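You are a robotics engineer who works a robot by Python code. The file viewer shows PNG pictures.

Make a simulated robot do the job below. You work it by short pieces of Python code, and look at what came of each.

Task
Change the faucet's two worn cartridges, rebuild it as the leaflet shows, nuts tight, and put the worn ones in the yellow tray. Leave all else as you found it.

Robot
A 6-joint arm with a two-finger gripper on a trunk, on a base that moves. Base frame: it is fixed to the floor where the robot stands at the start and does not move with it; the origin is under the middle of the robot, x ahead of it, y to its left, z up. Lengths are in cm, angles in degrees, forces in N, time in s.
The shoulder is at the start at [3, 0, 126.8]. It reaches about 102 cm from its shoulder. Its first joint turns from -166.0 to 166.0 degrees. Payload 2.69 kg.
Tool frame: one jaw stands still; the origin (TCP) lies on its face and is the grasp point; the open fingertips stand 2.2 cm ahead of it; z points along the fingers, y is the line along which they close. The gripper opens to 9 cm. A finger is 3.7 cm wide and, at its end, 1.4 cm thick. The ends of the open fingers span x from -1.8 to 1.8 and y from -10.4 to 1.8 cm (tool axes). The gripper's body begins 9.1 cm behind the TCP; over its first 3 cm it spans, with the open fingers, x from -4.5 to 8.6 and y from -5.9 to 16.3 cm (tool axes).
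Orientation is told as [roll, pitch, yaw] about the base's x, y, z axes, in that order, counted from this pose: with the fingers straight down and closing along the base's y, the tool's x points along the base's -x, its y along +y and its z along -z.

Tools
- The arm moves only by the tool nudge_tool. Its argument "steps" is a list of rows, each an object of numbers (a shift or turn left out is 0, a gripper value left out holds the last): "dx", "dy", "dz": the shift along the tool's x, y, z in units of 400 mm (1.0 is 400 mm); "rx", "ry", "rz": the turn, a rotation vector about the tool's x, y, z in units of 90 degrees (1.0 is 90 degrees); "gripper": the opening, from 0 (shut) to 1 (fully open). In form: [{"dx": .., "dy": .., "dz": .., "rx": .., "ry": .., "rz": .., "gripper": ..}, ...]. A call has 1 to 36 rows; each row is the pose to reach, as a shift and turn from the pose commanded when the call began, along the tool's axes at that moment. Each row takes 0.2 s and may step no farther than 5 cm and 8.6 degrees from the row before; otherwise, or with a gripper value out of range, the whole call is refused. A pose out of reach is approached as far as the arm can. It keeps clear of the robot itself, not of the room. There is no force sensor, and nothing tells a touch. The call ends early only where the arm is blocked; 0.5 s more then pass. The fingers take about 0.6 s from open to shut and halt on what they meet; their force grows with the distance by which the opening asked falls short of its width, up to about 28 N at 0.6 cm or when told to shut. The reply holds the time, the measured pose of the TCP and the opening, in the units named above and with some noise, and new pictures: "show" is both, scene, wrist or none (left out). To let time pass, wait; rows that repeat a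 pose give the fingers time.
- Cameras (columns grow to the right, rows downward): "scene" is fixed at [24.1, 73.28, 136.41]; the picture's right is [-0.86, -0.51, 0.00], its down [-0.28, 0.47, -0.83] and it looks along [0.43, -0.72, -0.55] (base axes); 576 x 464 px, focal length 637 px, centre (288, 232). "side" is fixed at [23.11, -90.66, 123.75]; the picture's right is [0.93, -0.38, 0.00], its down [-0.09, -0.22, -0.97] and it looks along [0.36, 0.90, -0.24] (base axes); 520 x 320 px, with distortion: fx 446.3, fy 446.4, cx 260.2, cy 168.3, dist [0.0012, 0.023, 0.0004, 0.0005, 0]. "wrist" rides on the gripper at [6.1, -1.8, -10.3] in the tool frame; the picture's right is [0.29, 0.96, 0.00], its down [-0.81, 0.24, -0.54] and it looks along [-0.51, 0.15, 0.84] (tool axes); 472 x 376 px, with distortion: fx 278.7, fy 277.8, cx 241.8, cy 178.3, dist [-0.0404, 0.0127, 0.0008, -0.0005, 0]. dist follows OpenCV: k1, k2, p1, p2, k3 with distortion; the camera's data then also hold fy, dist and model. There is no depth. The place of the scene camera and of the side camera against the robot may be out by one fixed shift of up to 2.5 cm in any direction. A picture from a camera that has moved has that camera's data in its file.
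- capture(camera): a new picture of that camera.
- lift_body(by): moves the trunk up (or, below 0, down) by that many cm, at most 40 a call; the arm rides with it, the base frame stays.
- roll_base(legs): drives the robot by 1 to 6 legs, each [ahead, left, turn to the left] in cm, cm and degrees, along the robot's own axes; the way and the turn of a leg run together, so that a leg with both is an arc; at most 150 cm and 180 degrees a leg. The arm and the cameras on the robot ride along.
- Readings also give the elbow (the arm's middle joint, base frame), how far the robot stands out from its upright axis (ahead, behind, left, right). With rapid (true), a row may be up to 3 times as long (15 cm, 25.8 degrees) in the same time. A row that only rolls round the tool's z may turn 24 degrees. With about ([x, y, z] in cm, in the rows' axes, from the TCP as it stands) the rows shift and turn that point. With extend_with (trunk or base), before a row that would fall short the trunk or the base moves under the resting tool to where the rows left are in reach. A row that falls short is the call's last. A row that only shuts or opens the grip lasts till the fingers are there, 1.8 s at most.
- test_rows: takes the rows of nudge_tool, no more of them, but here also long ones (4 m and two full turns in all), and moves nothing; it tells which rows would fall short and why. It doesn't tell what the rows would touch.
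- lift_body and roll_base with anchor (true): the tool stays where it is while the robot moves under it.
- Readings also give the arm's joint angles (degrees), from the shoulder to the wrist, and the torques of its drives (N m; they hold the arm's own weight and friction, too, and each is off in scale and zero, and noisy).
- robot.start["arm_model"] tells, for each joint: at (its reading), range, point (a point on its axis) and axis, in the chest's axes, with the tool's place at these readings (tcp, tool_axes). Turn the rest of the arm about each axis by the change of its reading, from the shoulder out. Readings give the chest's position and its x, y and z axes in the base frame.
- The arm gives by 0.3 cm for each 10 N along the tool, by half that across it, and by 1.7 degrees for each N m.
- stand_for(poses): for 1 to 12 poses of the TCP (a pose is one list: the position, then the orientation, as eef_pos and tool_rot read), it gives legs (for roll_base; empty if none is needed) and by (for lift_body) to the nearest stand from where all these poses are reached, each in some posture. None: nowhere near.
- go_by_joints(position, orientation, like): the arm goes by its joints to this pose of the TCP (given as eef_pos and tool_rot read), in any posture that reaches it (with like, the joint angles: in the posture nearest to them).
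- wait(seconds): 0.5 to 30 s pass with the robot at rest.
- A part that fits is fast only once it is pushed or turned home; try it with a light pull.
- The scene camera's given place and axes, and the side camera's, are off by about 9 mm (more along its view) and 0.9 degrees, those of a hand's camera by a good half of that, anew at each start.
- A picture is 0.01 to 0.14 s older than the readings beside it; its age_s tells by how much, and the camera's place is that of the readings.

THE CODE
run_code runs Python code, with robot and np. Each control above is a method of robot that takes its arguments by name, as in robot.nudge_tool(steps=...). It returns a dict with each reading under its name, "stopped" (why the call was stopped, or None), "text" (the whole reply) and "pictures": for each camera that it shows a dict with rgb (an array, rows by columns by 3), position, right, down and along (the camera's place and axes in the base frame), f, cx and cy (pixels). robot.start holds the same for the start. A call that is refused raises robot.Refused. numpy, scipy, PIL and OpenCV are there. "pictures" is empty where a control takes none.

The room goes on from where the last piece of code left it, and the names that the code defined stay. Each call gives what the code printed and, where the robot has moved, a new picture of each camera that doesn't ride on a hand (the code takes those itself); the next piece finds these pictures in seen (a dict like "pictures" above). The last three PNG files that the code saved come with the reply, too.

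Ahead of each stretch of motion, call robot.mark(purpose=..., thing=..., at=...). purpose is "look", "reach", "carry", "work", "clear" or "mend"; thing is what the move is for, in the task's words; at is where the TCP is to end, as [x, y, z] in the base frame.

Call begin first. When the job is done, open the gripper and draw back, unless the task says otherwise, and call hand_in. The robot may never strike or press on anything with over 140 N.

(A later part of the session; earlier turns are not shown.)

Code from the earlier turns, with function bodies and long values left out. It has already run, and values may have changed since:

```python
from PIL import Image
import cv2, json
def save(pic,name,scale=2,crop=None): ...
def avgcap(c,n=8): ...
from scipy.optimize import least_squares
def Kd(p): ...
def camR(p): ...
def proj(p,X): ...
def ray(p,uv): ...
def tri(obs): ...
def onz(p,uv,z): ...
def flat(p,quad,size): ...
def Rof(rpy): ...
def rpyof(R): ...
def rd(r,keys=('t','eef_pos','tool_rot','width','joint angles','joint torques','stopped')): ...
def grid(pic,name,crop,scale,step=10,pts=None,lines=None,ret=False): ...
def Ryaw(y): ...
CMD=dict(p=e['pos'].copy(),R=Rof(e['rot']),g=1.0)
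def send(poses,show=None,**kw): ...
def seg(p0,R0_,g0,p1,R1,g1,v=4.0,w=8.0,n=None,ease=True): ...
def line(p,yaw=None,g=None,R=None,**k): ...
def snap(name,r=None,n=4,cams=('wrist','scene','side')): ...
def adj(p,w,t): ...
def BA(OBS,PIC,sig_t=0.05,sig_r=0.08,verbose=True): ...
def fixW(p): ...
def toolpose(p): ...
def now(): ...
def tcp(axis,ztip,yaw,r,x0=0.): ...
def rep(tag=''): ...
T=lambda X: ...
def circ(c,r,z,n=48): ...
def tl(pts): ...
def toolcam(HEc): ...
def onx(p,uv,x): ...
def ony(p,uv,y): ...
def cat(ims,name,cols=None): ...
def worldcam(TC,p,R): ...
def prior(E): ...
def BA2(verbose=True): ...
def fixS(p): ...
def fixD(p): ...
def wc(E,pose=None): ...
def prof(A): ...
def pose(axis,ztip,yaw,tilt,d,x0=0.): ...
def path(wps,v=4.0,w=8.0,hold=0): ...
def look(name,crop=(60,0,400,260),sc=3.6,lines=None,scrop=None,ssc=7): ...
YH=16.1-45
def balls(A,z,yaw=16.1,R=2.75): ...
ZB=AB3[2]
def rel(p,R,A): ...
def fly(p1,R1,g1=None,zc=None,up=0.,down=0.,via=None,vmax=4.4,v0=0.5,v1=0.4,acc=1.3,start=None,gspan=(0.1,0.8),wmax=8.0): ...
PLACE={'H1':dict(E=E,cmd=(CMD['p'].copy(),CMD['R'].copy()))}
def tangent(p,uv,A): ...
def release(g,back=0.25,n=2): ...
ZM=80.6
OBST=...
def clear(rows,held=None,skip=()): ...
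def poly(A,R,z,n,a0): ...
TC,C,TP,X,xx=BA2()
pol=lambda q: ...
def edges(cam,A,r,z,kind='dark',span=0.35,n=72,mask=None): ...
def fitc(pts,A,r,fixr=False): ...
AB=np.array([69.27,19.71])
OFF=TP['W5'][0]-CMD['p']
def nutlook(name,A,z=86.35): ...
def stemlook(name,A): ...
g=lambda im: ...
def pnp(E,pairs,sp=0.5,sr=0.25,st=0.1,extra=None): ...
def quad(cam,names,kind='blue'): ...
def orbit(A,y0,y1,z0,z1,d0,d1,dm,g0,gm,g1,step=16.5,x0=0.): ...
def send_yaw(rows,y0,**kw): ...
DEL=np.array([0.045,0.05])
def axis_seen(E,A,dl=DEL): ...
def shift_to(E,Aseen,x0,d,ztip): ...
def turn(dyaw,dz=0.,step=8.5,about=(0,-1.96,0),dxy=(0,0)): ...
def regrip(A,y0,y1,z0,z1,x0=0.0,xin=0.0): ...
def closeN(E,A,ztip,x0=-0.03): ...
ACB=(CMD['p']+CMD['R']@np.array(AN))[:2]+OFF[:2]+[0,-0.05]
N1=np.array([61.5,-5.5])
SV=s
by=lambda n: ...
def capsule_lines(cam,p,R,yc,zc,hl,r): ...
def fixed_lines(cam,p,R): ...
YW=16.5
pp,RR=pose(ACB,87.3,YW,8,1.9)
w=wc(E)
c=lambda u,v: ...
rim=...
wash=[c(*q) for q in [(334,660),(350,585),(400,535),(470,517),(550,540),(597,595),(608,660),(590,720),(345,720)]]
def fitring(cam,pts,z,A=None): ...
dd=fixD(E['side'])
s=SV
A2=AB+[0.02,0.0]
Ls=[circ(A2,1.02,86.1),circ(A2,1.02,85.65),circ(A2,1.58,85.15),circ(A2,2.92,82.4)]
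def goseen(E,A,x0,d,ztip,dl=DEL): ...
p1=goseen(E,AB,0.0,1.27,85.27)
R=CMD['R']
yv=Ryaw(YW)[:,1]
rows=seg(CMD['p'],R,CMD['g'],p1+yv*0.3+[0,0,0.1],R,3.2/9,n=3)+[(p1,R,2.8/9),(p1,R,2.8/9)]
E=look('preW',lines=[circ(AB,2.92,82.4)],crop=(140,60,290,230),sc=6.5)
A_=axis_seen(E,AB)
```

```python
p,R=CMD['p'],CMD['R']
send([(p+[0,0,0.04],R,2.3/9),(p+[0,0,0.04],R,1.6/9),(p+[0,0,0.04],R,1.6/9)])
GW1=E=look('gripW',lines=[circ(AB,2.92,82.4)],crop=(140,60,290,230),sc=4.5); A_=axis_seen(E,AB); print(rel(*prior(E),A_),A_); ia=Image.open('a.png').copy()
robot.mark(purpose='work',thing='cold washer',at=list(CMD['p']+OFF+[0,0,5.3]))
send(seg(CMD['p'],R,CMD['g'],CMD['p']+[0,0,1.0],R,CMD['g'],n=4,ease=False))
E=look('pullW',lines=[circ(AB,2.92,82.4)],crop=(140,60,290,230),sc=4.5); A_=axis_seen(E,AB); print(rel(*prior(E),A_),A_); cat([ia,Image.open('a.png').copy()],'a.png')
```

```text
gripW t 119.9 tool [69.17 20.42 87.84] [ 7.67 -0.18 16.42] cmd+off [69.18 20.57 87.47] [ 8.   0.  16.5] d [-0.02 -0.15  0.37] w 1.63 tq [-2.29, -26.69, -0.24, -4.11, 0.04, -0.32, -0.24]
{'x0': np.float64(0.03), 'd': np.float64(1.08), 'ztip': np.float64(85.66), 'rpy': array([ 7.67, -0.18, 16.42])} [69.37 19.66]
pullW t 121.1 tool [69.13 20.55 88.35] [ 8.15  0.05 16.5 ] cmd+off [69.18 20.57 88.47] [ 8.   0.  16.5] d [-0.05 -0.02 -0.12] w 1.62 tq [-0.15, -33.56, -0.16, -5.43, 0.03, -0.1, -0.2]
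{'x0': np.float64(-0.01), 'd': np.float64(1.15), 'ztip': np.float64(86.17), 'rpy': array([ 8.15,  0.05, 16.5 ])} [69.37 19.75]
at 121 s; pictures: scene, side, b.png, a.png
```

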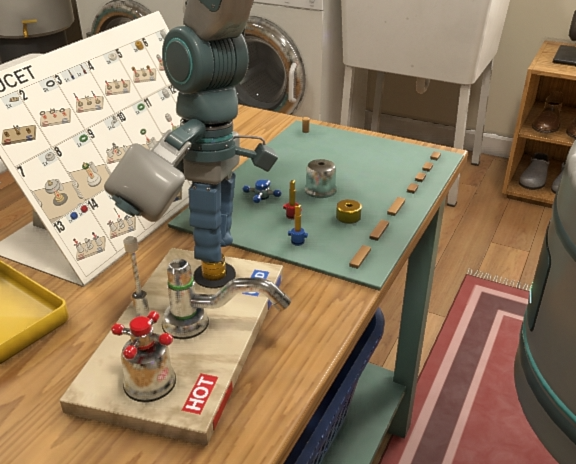

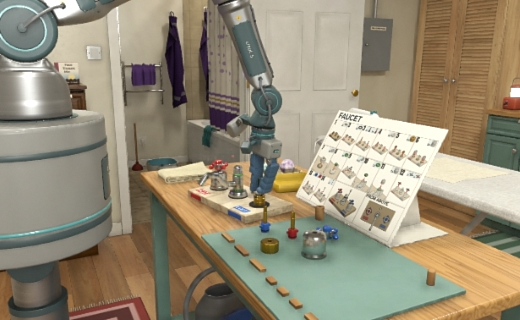

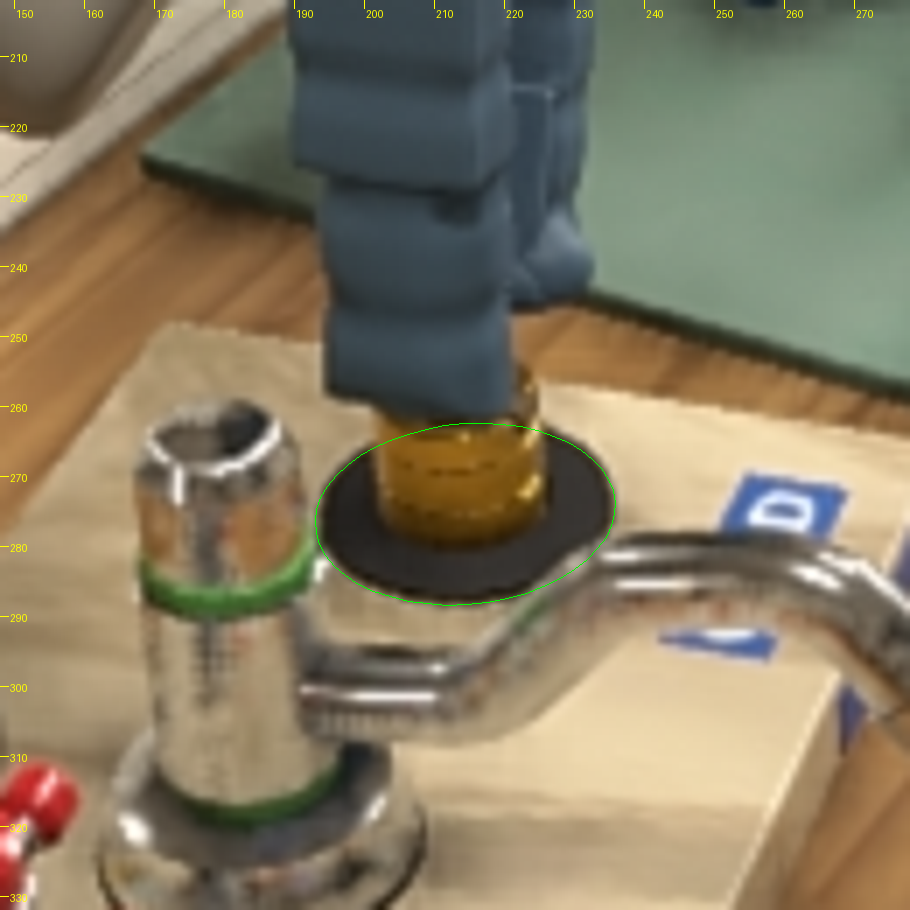

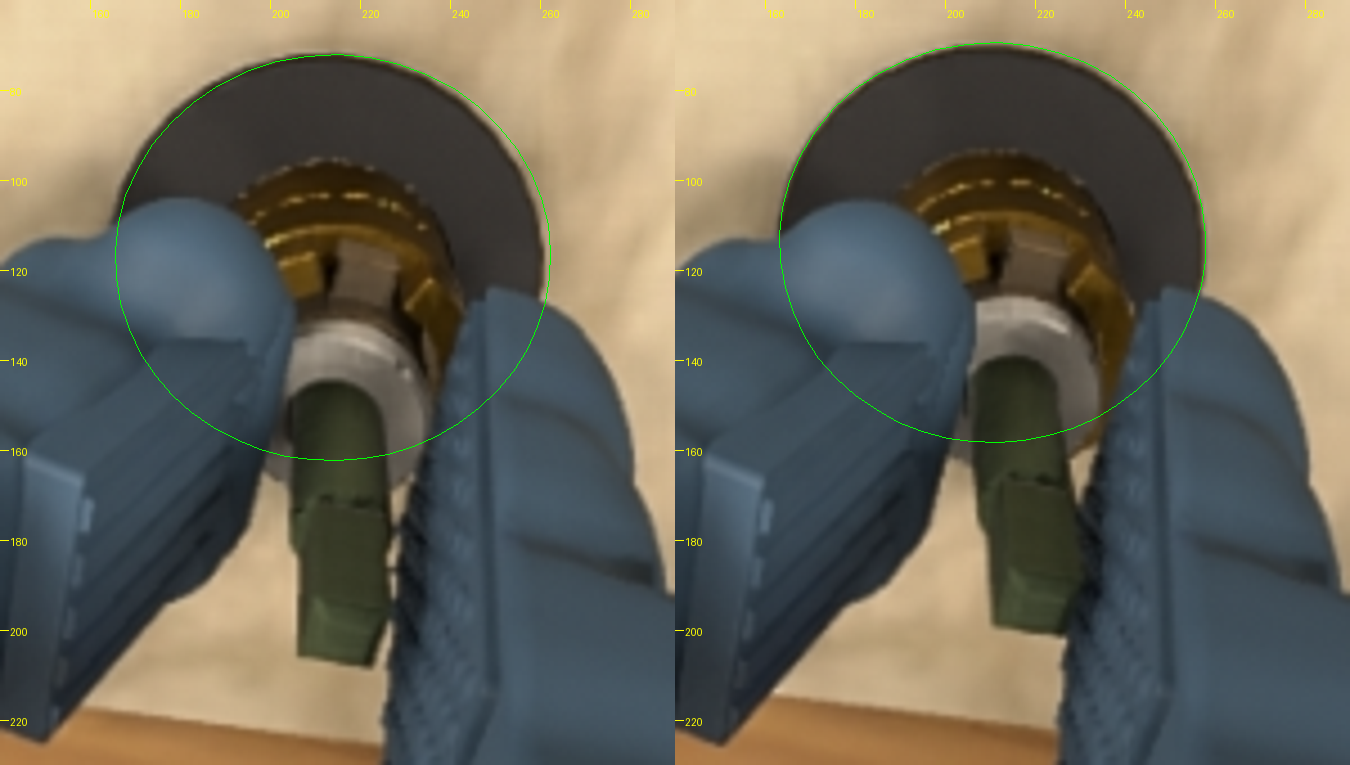

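```python
gm=lambda im,g_=0.7:dict(im,rgb=np.clip(255*(im['rgb']/255.)**g_,0,255).astype(np.uint8))
Ep=E; n=avgcap('wrist',10)
cat([grid(gm(by(k)['wrist']),None,(185,100,250,220),9,10,ret=True) for k in ('preW','gripW')]+[grid(gm(n),None,(185,100,250,220),9,10,ret=True)],'a.png')
# capsule: silhouette points in the hand camera for several openings
def sil(E_,c0,r0,a0,a1):
    im=cv2.GaussianBlur(E_['wrist']['rgb'].astype(np.float32),(0,0),0.6); ch=im[...,2]-im[...,0]; out=[]
    for a in np.radians(np.arange(a0,a1,6)):
        rs=np.linspace(r0-6,r0+6,61); u=c0[0]+rs*np.cos(a); v=c0[1]+rs*np.sin(a)
        val=cv2.remap(ch,(u-.5).astype(np.float32)[None],(v-.5).astype(np.float32)[None],cv2.INTER_CUBIC)[0]; k=np.argmin(np.convolve(np.gradient(val),np.ones(5)/5,'same')); out.append((u[k],v[k]))
    return np.array(out)
ims=[]
for k,c0 in (('preB',(82,104)),('n428',(131,113)),('preW',(155,120)),('pullW',(181,128))):
    E_=by(k); S_=sil(E_,c0,25,-120,-10); dirs=np.array([ray(TC,uv)[1] for uv in S_])
    s=least_squares(lambda x:np.arccos(dirs@(lambda v:v/np.linalg.norm(v))(np.r_[x[0],x[1],1]))-x[2],[-.4,-.2,.08],loss='soft_l1',f_scale=0.002); v=np.r_[s.x[:2],1]; v/=np.linalg.norm(v)
    print(k,E_['width'],'ang',s.x[2],[ (hl,(TC['position']+v*(hl-TC['position'][0])/v[0]),round(float((hl-TC['position'][0])/v[0]*np.sin(s.x[2])),2)) for hl in (1.2,1.3,1.4)])
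    ims.append(grid(E_['wrist'],None,(c0[0]-40,c0[1]-40,c0[0]+40,c0[1]+40),5,10,pts=S_,ret=True))
cat(ims,'b.png')
cat([grid(fixS(by(k)['scene']),None,(205,222,245,256),16,5,ret=True) for k in ('preW','pullW')],'c.png')
```

```text
preB 5.83 ang 2.0174540449791847 [(1.2, array([  1.2 ,  -3.45, -10.79]), -5.07), (1.3, array([  1.3 ,  -3.41, -10.79]), -4.98), (1.4, array([  1.4 ,  -3.38, -10.79]), -4.88)]
n428 3.92 ang 1.9771496402834177 [(1.2, array([  1.2 ,  -3.26, -10.79]), -5.12), (1.3, array([  1.3 ,  -3.23, -10.79]), -5.02), (1.4, array([  1.4 ,  -3.2 , -10.79]), -4.92)]
preW 2.8 ang 0.07422192014235394 [(1.2, array([ 1.2 , -4.04,  1.05]), 0.98), (1.3, array([ 1.3 , -3.99,  0.83]), 0.96), (1.4, array([ 1.4 , -3.95,  0.61]), 0.94)]
pullW 1.62 ang 0.07724099116956394 [(1.2, array([ 1.2 , -2.83,  0.86]), 0.99), (1.3, array([ 1.3 , -2.81,  0.64]), 0.97), (1.4, array([ 1.4 , -2.79,  0.42]), 0.96)]
at 121 s; pictures: a.png, b.png, c.png
```

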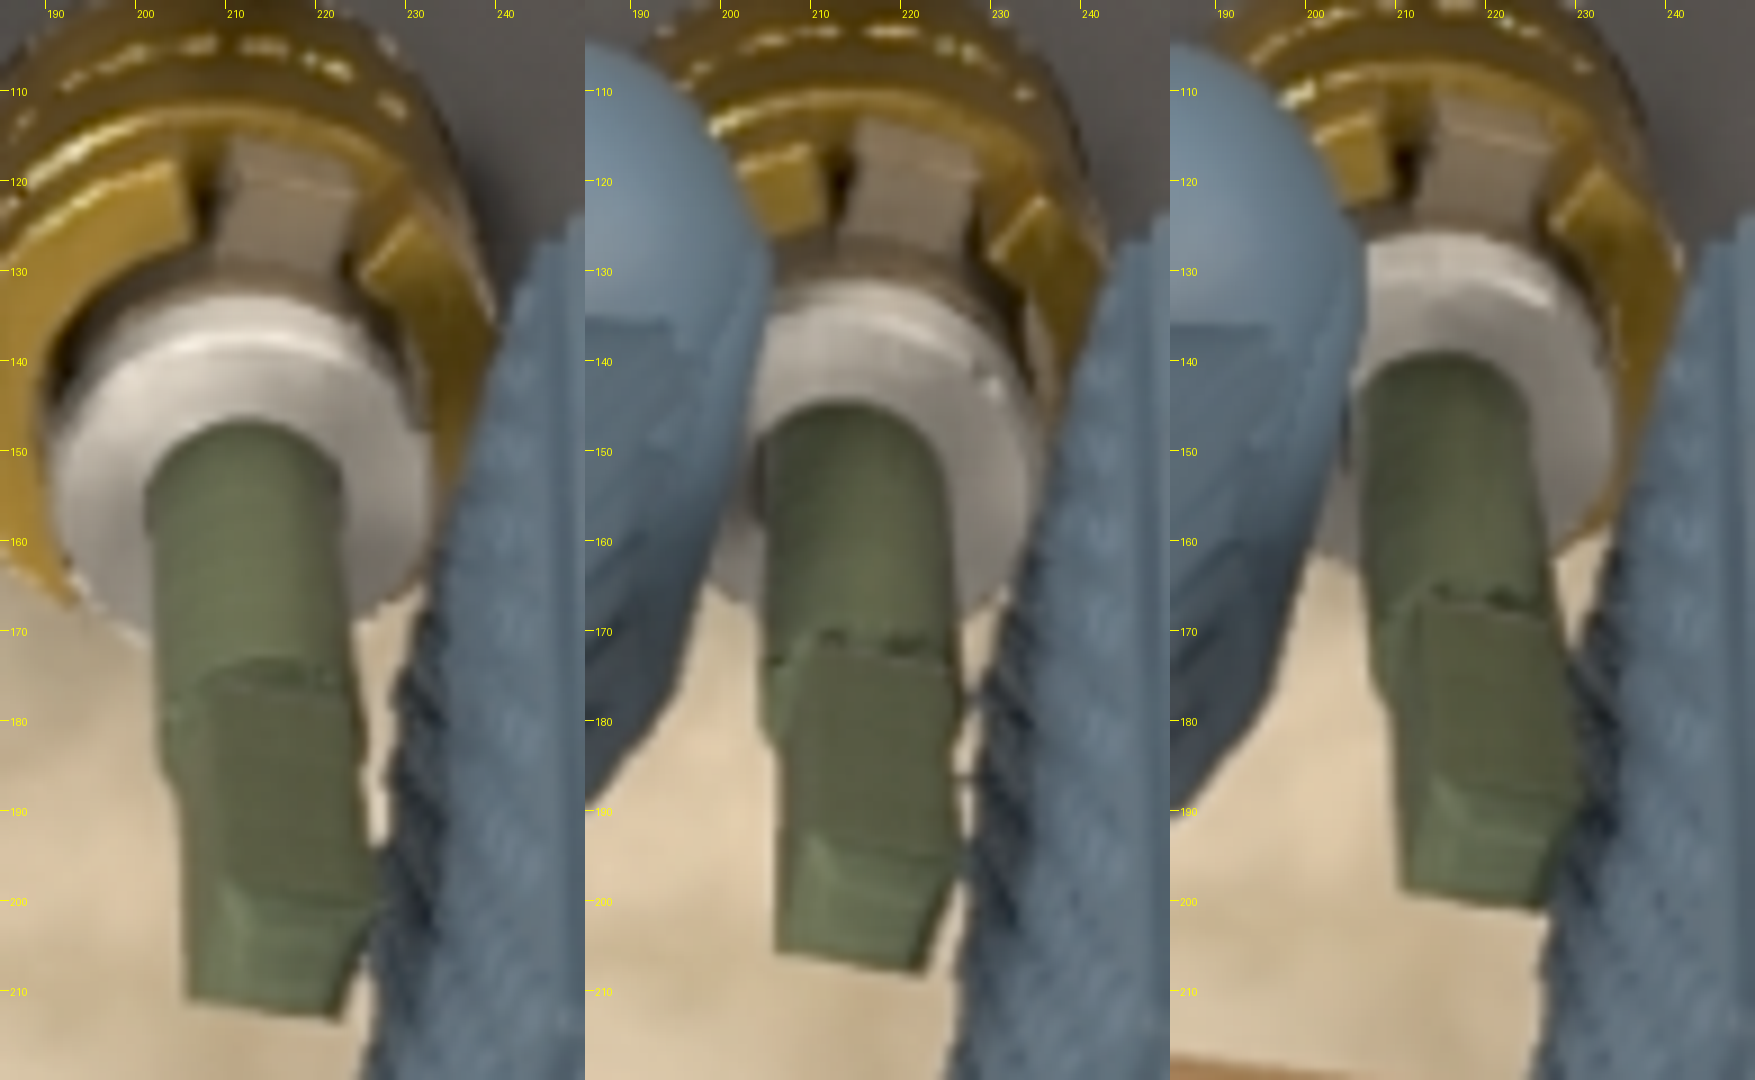

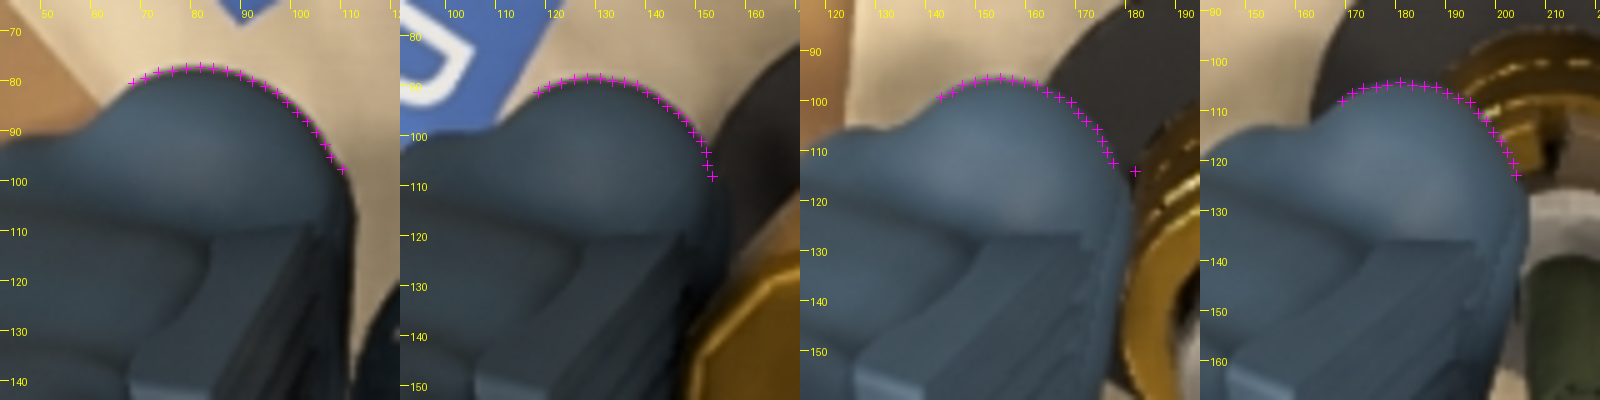

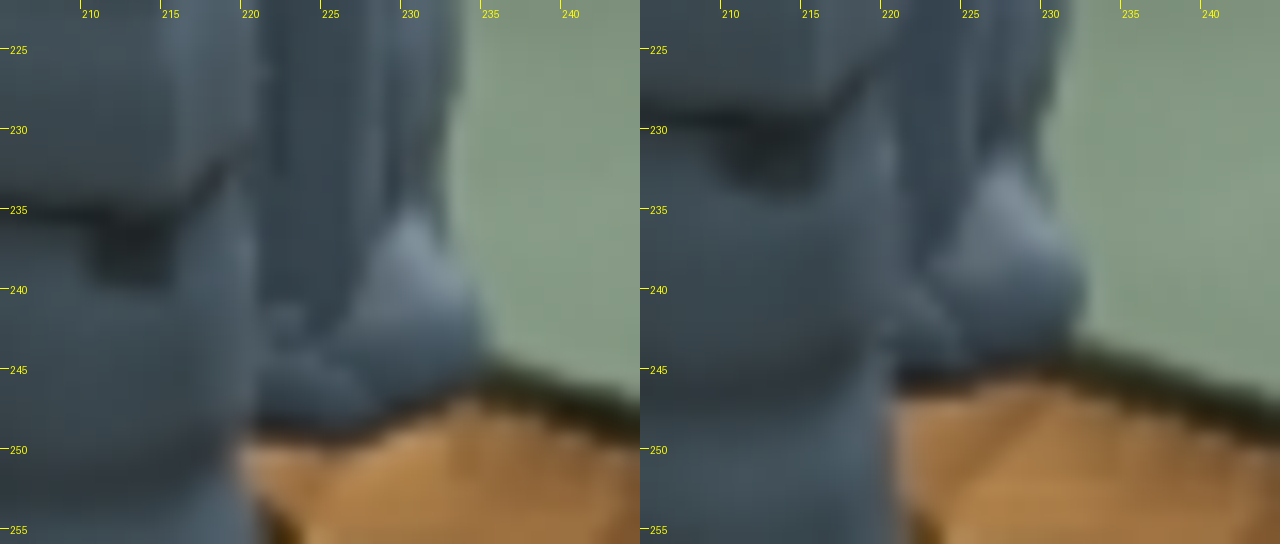

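```python
OFF=OFF+np.array([-0.04,0.02,0.0])
A_=np.array([69.38,19.70])
robot.mark(purpose='mend',thing='worn cold cartridge with its washer',at=list(pose(A_,86.3,YW,0,0.53)[0]))
p1,R1=pose(A_,86.5,YW,4,1.0); p2,R2=pose(A_,86.33,YW,0,0.6)
send(path([(p1,R1,2.0,dict(n=1)),(p2,R2,1.6,dict(n=2))]))
E=look('preC',lines=[circ(AB,2.92,82.4)],crop=(160,60,290,230),sc=6.5); A_=axis_seen(E,AB); print(rel(*prior(E),A_),A_)
```

```text
preC t 122.3 tool [69.3  20.31 88.48] [-0.04 -0.02 16.61] cmd+off [69.21 20.28 88.53] [ 0.   0.  16.5] d [ 0.09  0.04 -0.05] w 1.56 tq [-0.43, -33.84, -0.51, -5.11, 0.05, -0.3, -0.22]
{'x0': np.float64(0.04), 'd': np.float64(0.57), 'ztip': np.float64(86.28), 'rpy': array([-0.04, -0.02, 16.61])} [69.42 19.76]
at 122 s; pictures: scene, side, a.png, b.png
```

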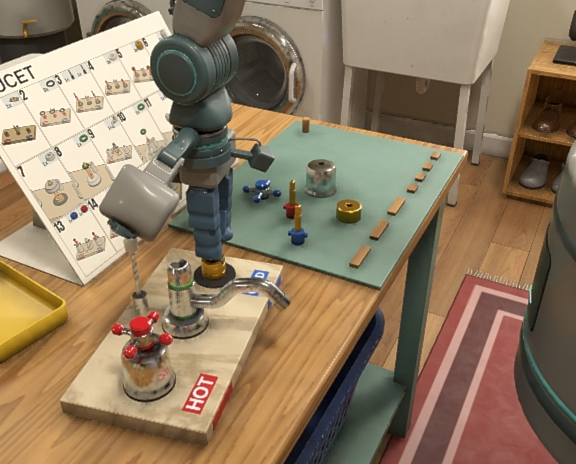

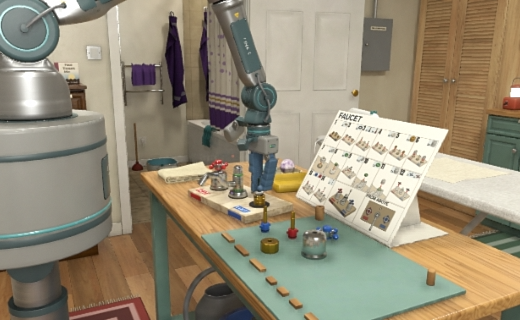

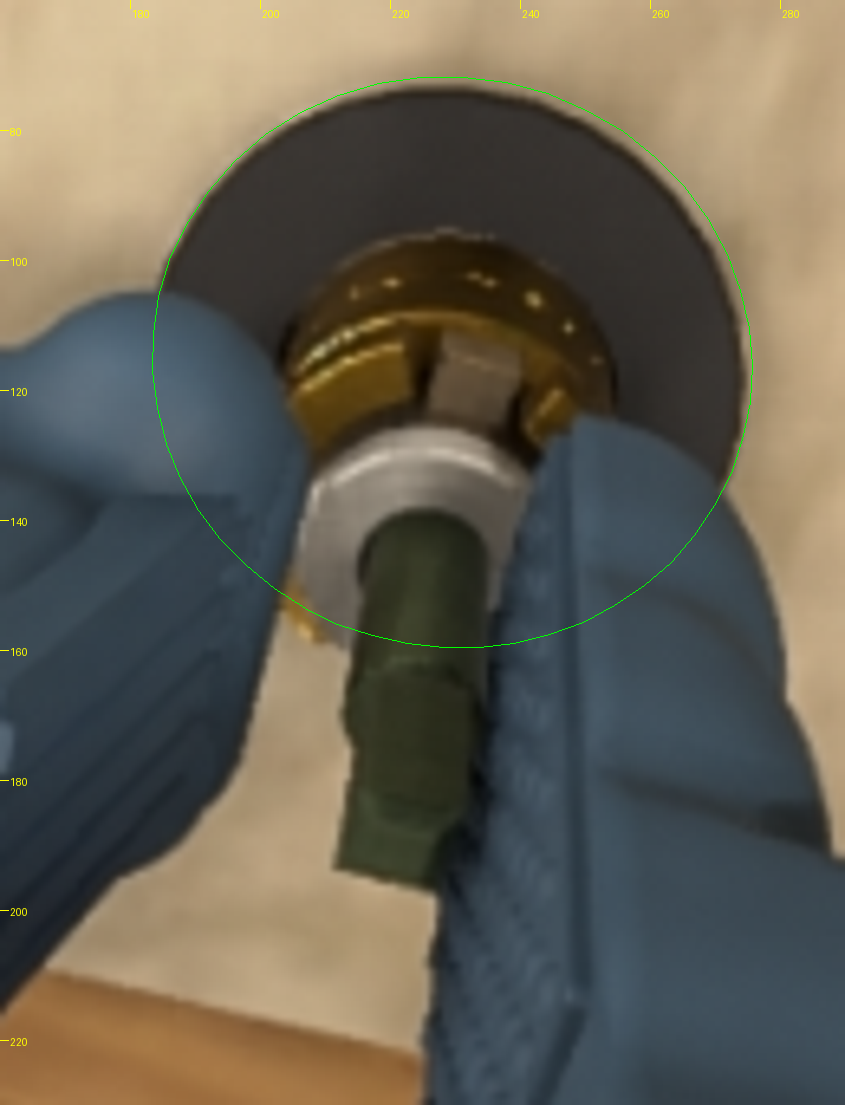

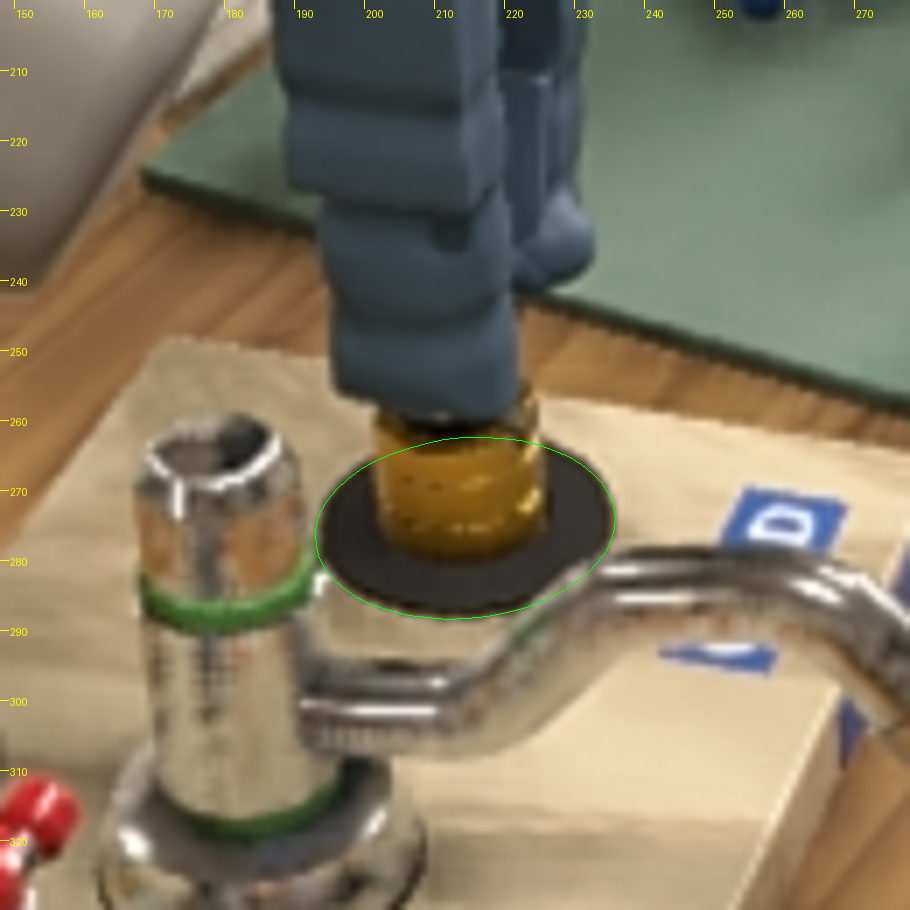

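```python
print(fitc(edges(wc(E),A_,2.92,82.4),A_,2.92))
p,R=CMD['p']+np.array([0.01,-0.04,-0.06]),CMD['R']
send([(p,R,1.1/9),(p,R,0.4/9),(p,R,0.4/9)])
GC1=E=look('gripC',lines=[circ(AB,2.92,82.4)],crop=(160,60,290,230),sc=5); A_=axis_seen(E,AB); print(rel(*prior(E),A_),A_); ia=Image.open('a.png').copy()
robot.mark(purpose='work',thing='worn cold cartridge with its washer',at=list(CMD['p']+OFF+[0,0,3]))
send(seg(CMD['p'],R,CMD['g'],CMD['p']+[0,0,1.0],R,CMD['g'],n=3,ease=False))
E=look('pullC',lines=[circ(AB,2.92,82.4)],crop=(160,60,290,230),sc=5); A_=axis_seen(E,AB); print(rel(*prior(E),A_),A_); cat([ia,Image.open('a.png').copy()],'a.png')
```

```text
(array([69.38, 19.71,  2.92]), 37, 0.007)
gripC t 123.6 tool [69.32 20.25 88.49] [-0.18  0.16 16.53] cmd+off [69.22 20.24 88.47] [ 0.   0.  16.5] d [0.1  0.02 0.02] w 0.85 tq [-0.52, -34.87, -0.2, -5.66, 0.02, -0.28, -0.24]
{'x0': np.float64(0.04), 'd': np.float64(0.54), 'ztip': np.float64(86.29), 'rpy': array([-0.18,  0.16, 16.53])} [69.42 19.72]
pullC t 124.5 tool [69.19 20.13 89.49] [-0.09  0.1  16.61] cmd+off [69.22 20.24 89.47] [ 0.   0.  16.5] d [-0.03 -0.11  0.02] w 0.85 tq [0.16, -33.24, -1.05, -4.94, 0.01, -0.23, -0.26]
{'x0': np.float64(-0.06), 'd': np.float64(0.57), 'ztip': np.float64(87.29), 'rpy': array([-0.09,  0.1 , 16.61])} [69.41 19.6 ]
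at 125 s; pictures: scene, side, b.png, a.png
```

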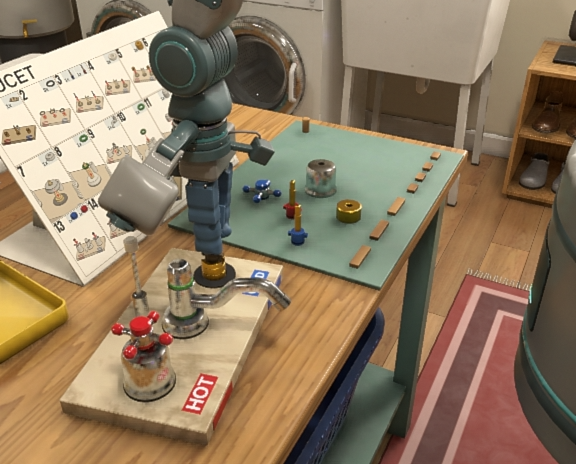

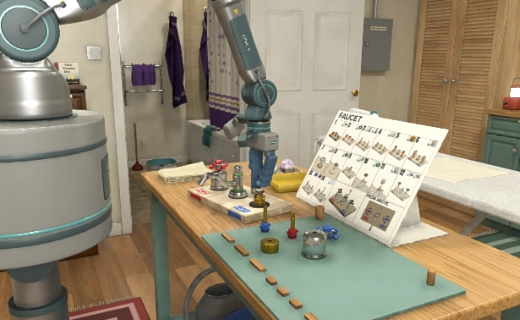

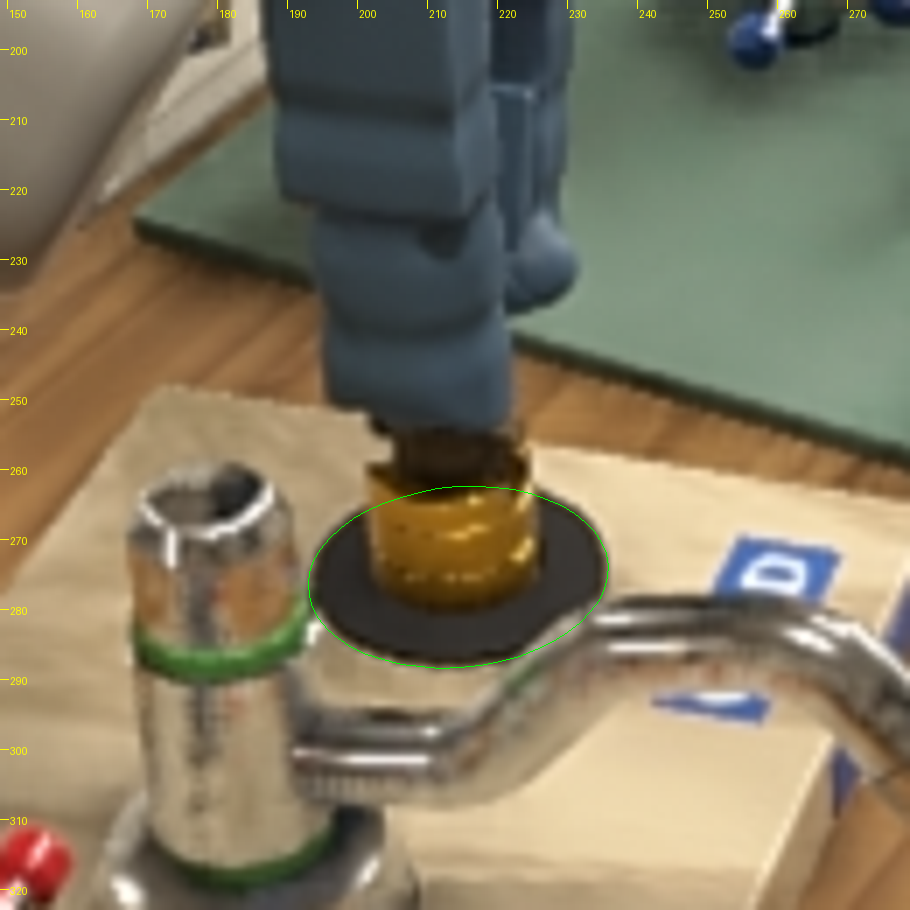

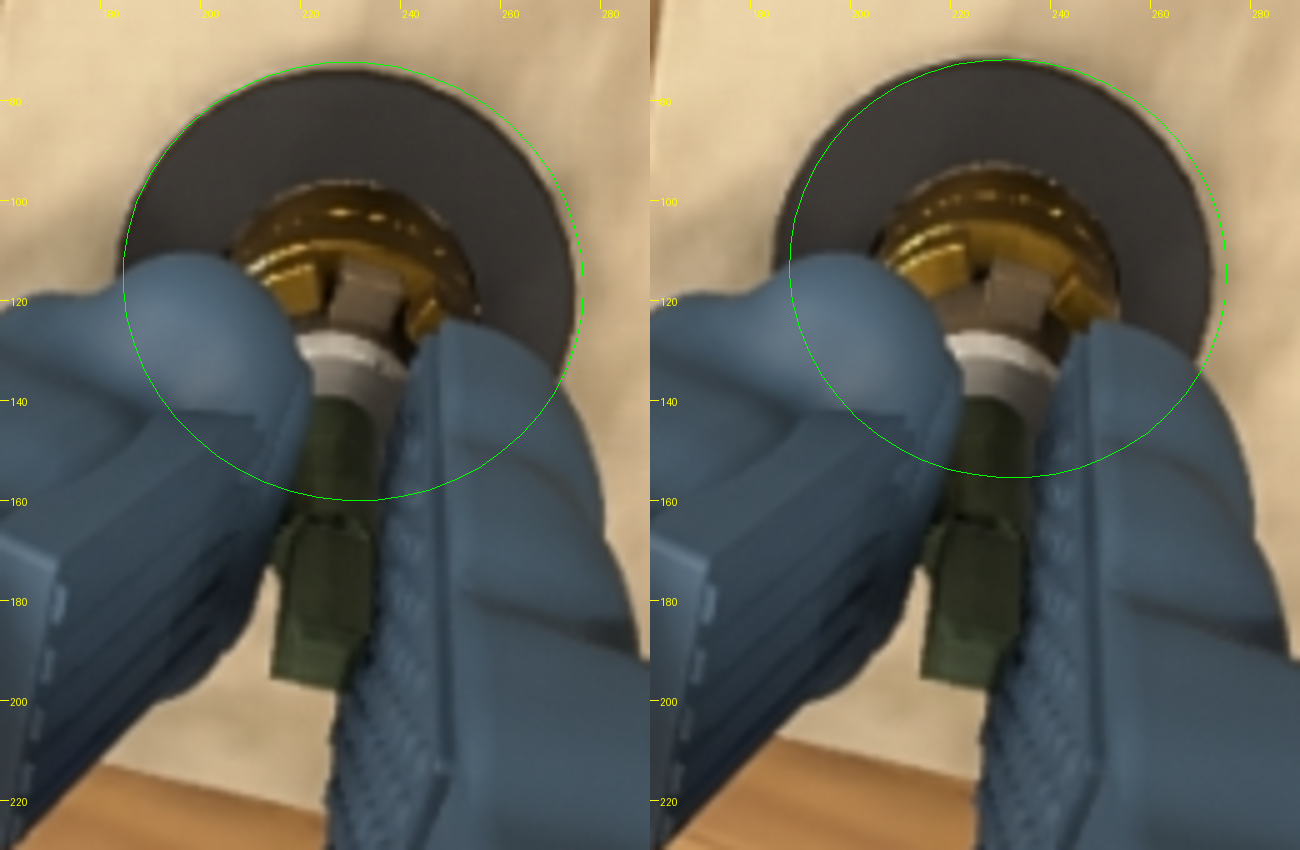

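```python
O1=np.array([74.3,6.0]); del OBST['stemC']; OBST['valveC']=(*AB,1.65,85.2)
YO=-45.
pp,RR=pose(O1,83.58,YO,0,0.48)
rows=fly(pp,RR,zc=92.8,up=1.8,down=2.2,v0=0.7)
if clear(rows,((0,-0.5,5.1),1.6),skip=('valveC',))>0.8:
    robot.mark(purpose='carry',thing='worn cold cartridge with its washer',at=list(pp)); send(rows)
    E=look('O1down',lines=[circ(O1,1.05,ZM)],crop=(160,60,290,230),sc=5); print(rel(*prior(E),O1))
    grid(fixS(avgcap('scene',8)),'c.png',(190,235,240,292),16,10)
```

```text
rows 13 gaps {}
O1down t 128.2 tool [74.58  6.35 85.96] [  0.04  -0.06 -44.76] cmd+off [74.64  6.34 85.78] [  0.   0. -45.] d [-0.06  0.01  0.18] w 0.85 tq [-0.27, -36.21, -0.18, -6.86, -0.1, -0.27, -0.26]
{'x0': np.float64(-0.05), 'd': np.float64(0.45), 'ztip': np.float64(83.76), 'rpy': array([  0.04,  -0.06, -44.76])}
at 128 s; pictures: scene, side, a.png, b.png, c.png
```

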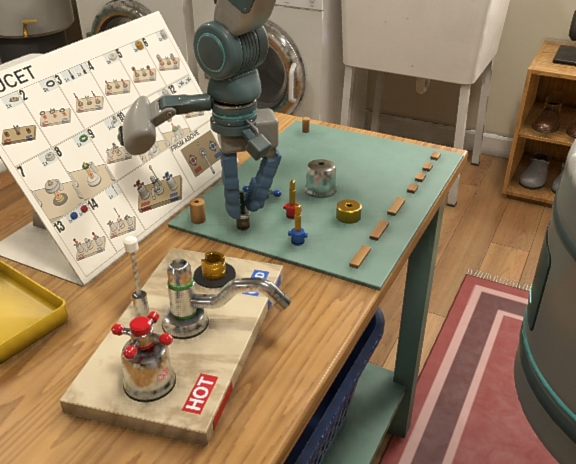

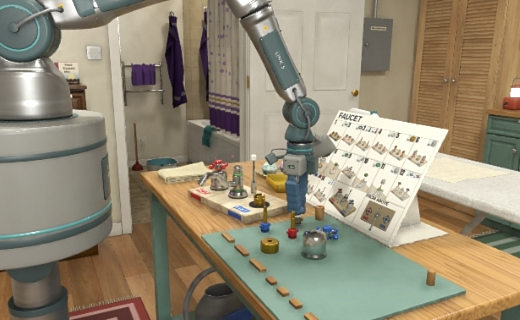

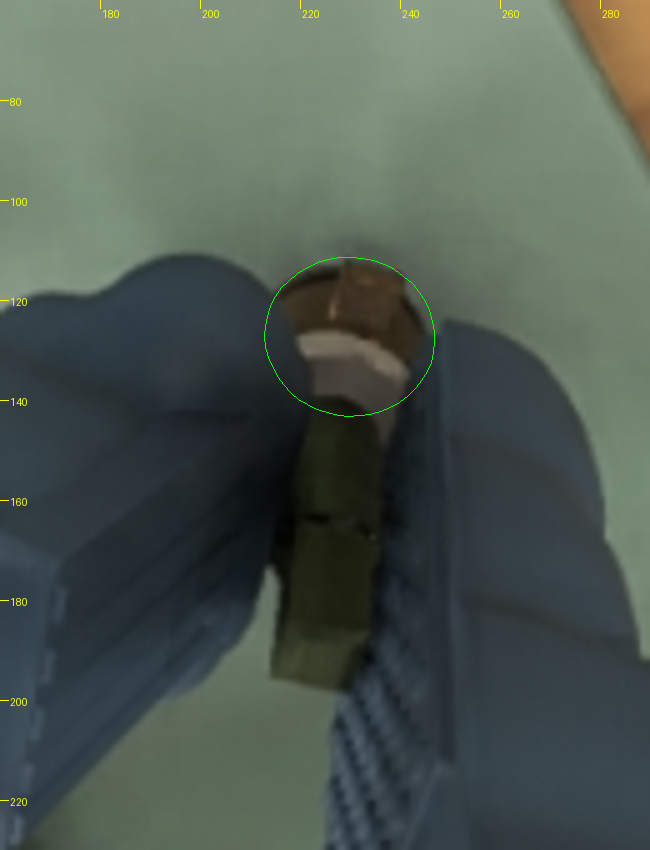

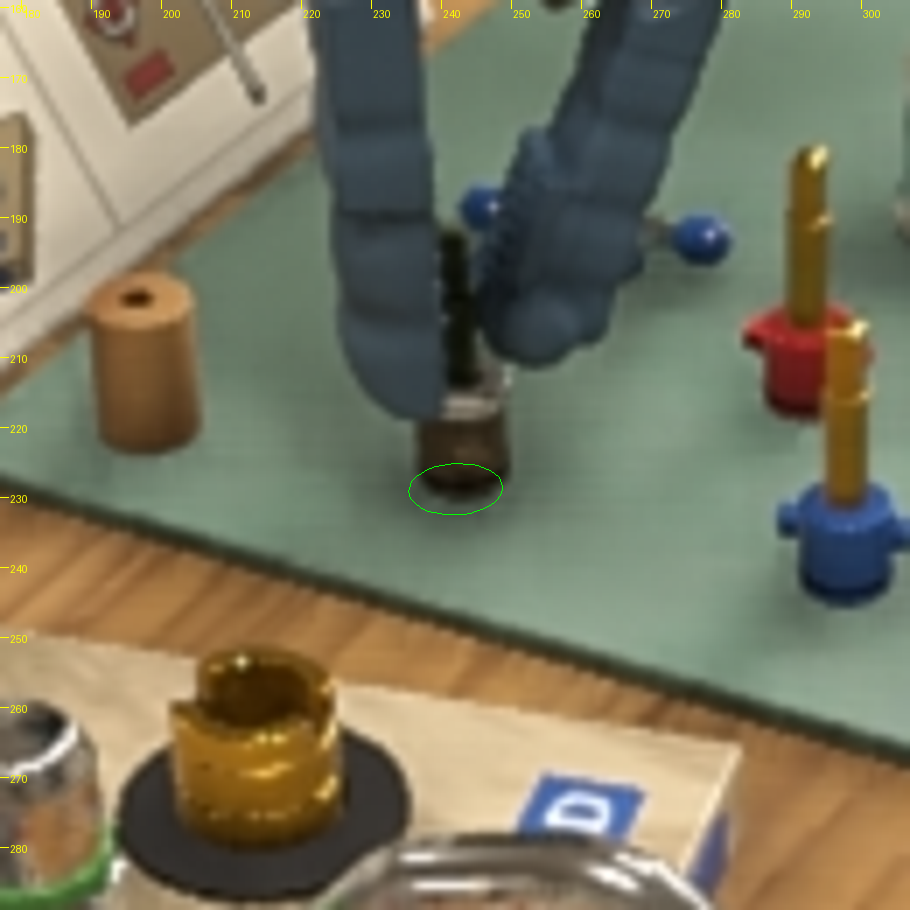

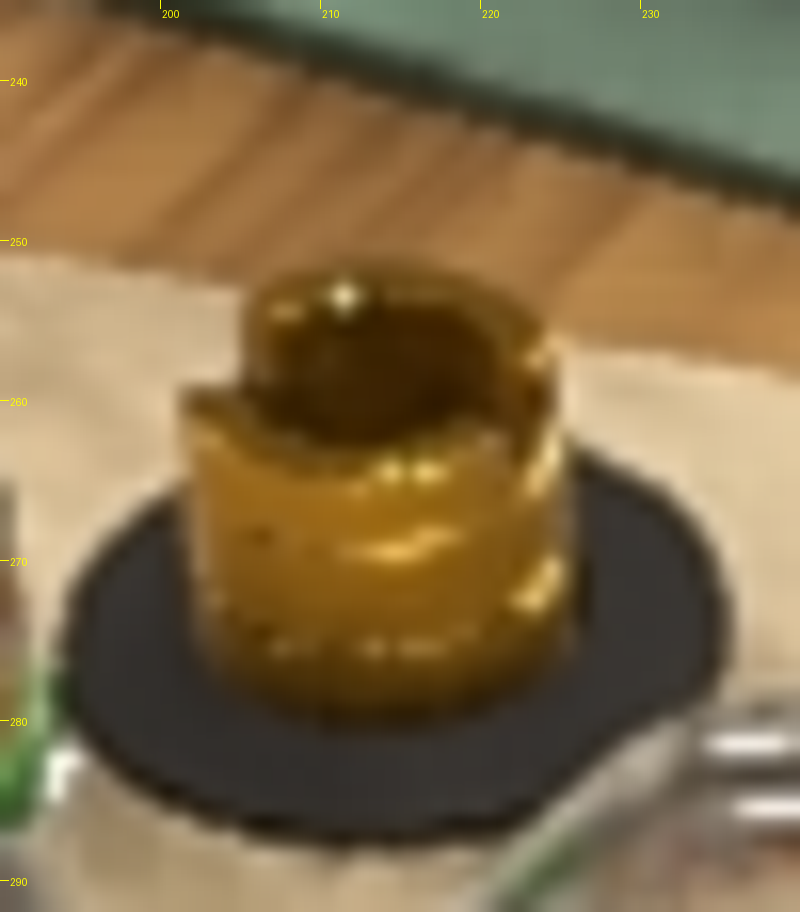

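```python
s=fixS(E['scene'])
def onaxis(cam,uv,A): return tangent(cam,uv,np.array(A))
print('old top',onaxis(s,(241.6,192.3),O1),'new blue top',onaxis(s,(298,205.8),X['nb'][:2]),'blue bottom front',onaxis(s,(297.3,245),X['nb'][:2]+0.95*np.array([-0.51,0.86])),'old bottom front',onaxis(s,(242.5,230),O1+0.95*np.array([-0.6,0.8])))
E0=E
send([(CMD['p']-[0,0,0.16],CMD['R'],CMD['g'])])
E=look('O1down2',lines=[circ(O1,1.05,ZM)],crop=(160,60,290,230),sc=5); print(rel(*prior(E),O1))
cat([grid(fixS(e_['scene']),None,(222,185,268,238),14,10,ret=True) for e_ in (E0,E)],'c.png')
```

```text
old top (0.19, 87.2) new blue top (0.05, 87.16) blue bottom front (0.11, 80.85) old bottom front (0.04, 81.0)
O1down2 t 128.7 tool [74.52  6.26 85.62] [  0.06   0.01 -44.87] cmd+off [74.64  6.34 85.62] [  0.   0. -45.] d [-0.12 -0.08 -0.  ] w 0.85 tq [-0.39, -37.36, -0.1, -6.4, -0.09, -0.51, -0.27]
{'x0': np.float64(-0.03), 'd': np.float64(0.34), 'ztip': np.float64(83.42), 'rpy': array([  0.06,   0.01, -44.87])}
at 129 s; pictures: scene, side, a.png, b.png, c.png
```

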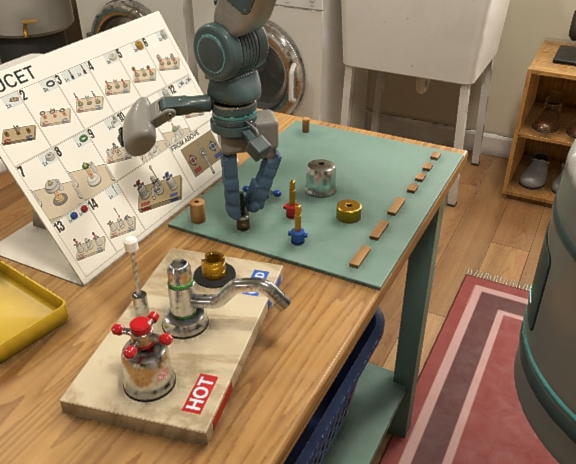

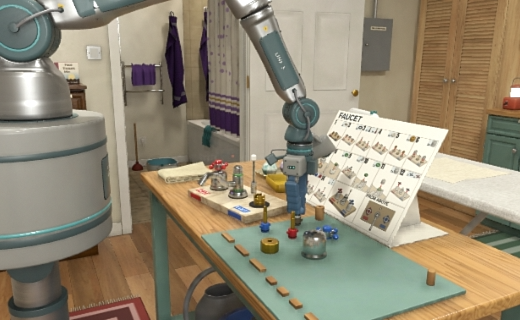

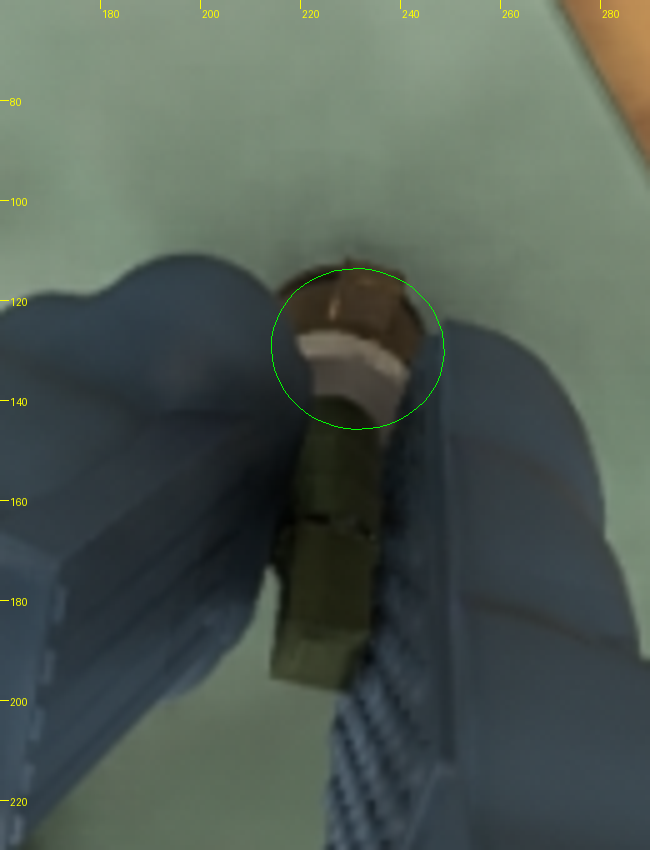

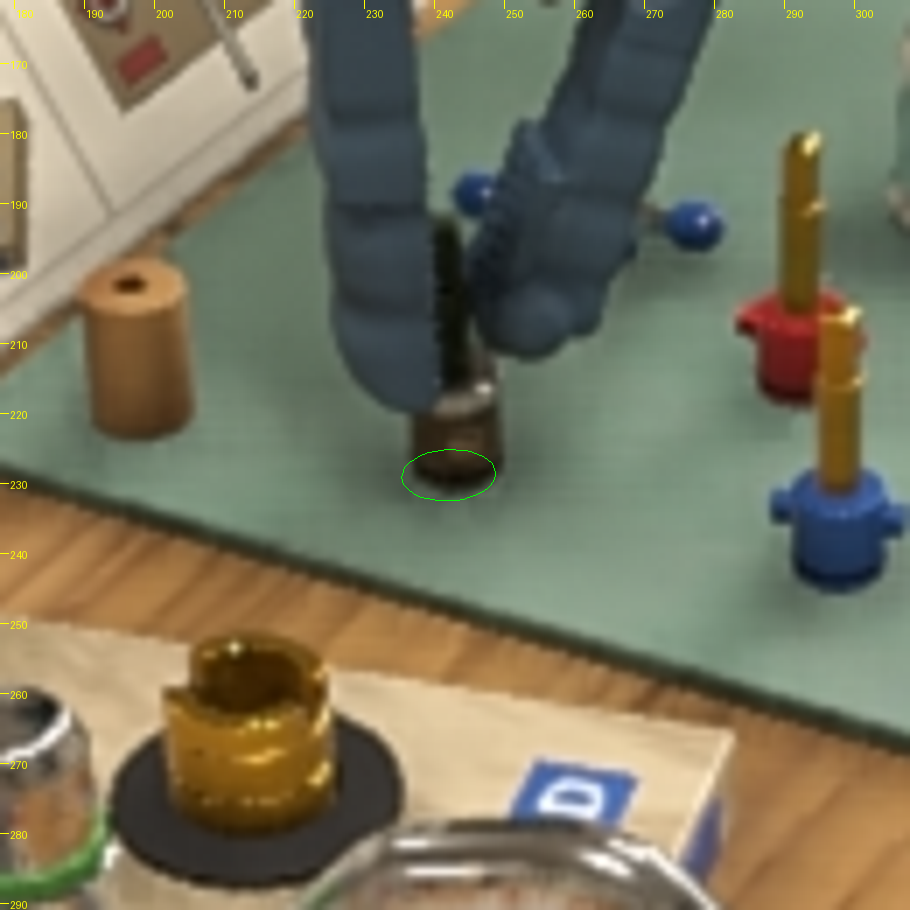

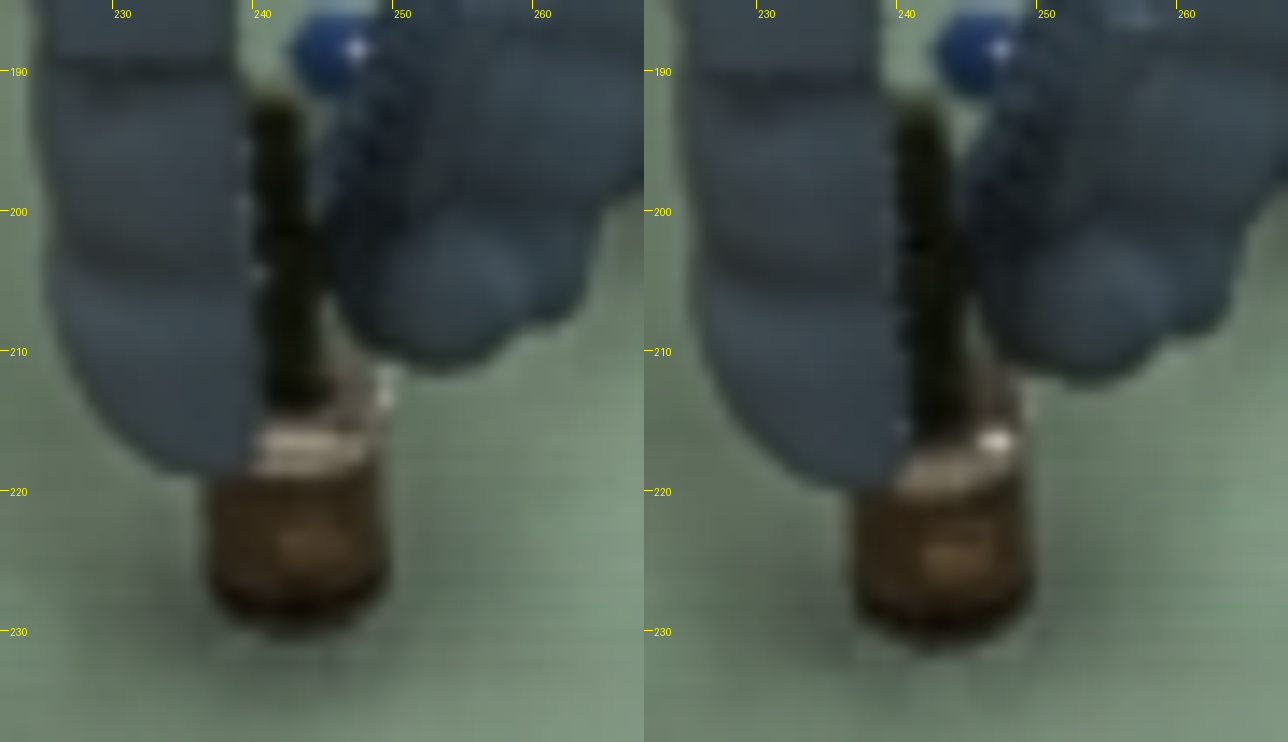

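```python
OFF=OFF+np.array([-0.05,-0.02,0.03])
robot.mark(purpose='clear',thing='worn cold cartridge with its washer',at=list(CMD['p']+OFF+[0,0,4.5]))
send([(CMD['p']-[0,0,0.08],CMD['R'],CMD['g'])]); PLACE['O1']=dict(E=E,cmd=(CMD['p'].copy(),CMD['R'].copy()))
send(release(2.0,0.4))
OBST['O1']=(*O1,1.6,87.2)
AR=np.array([63.66,39.32])
pp,RR=pose(AR,91.9,YH,8,3.0)
rows=fly(pp,RR,g1=5.7,zc=98.3,up=4.0,down=0.8,v0=0.9,gspan=(0.15,0.8))
robot.mark(purpose='reach',thing='hot handle with its cap',at=list(pose(AR,88.75,YH,8,2.5)[0]))
if clear(rows,skip=('O1',))>0.5:
    send(rows); E=look('aboveHR',lines=[circ(b,0.63,b[2]) for b in balls(AR,ZB)]+[circ(AR,1.08,91.1),circ(AR,2.92,82.4)]); print(rel(*prior(E),AR))
    grid(fixS(E['scene']),'c.png',(222,185,268,238),14,10)
```

```text
rows 16 gaps {'knob': 2.2, 'hot': 0.4, 'nr': 2.4}
at 130 s; pictures: scene, side
```

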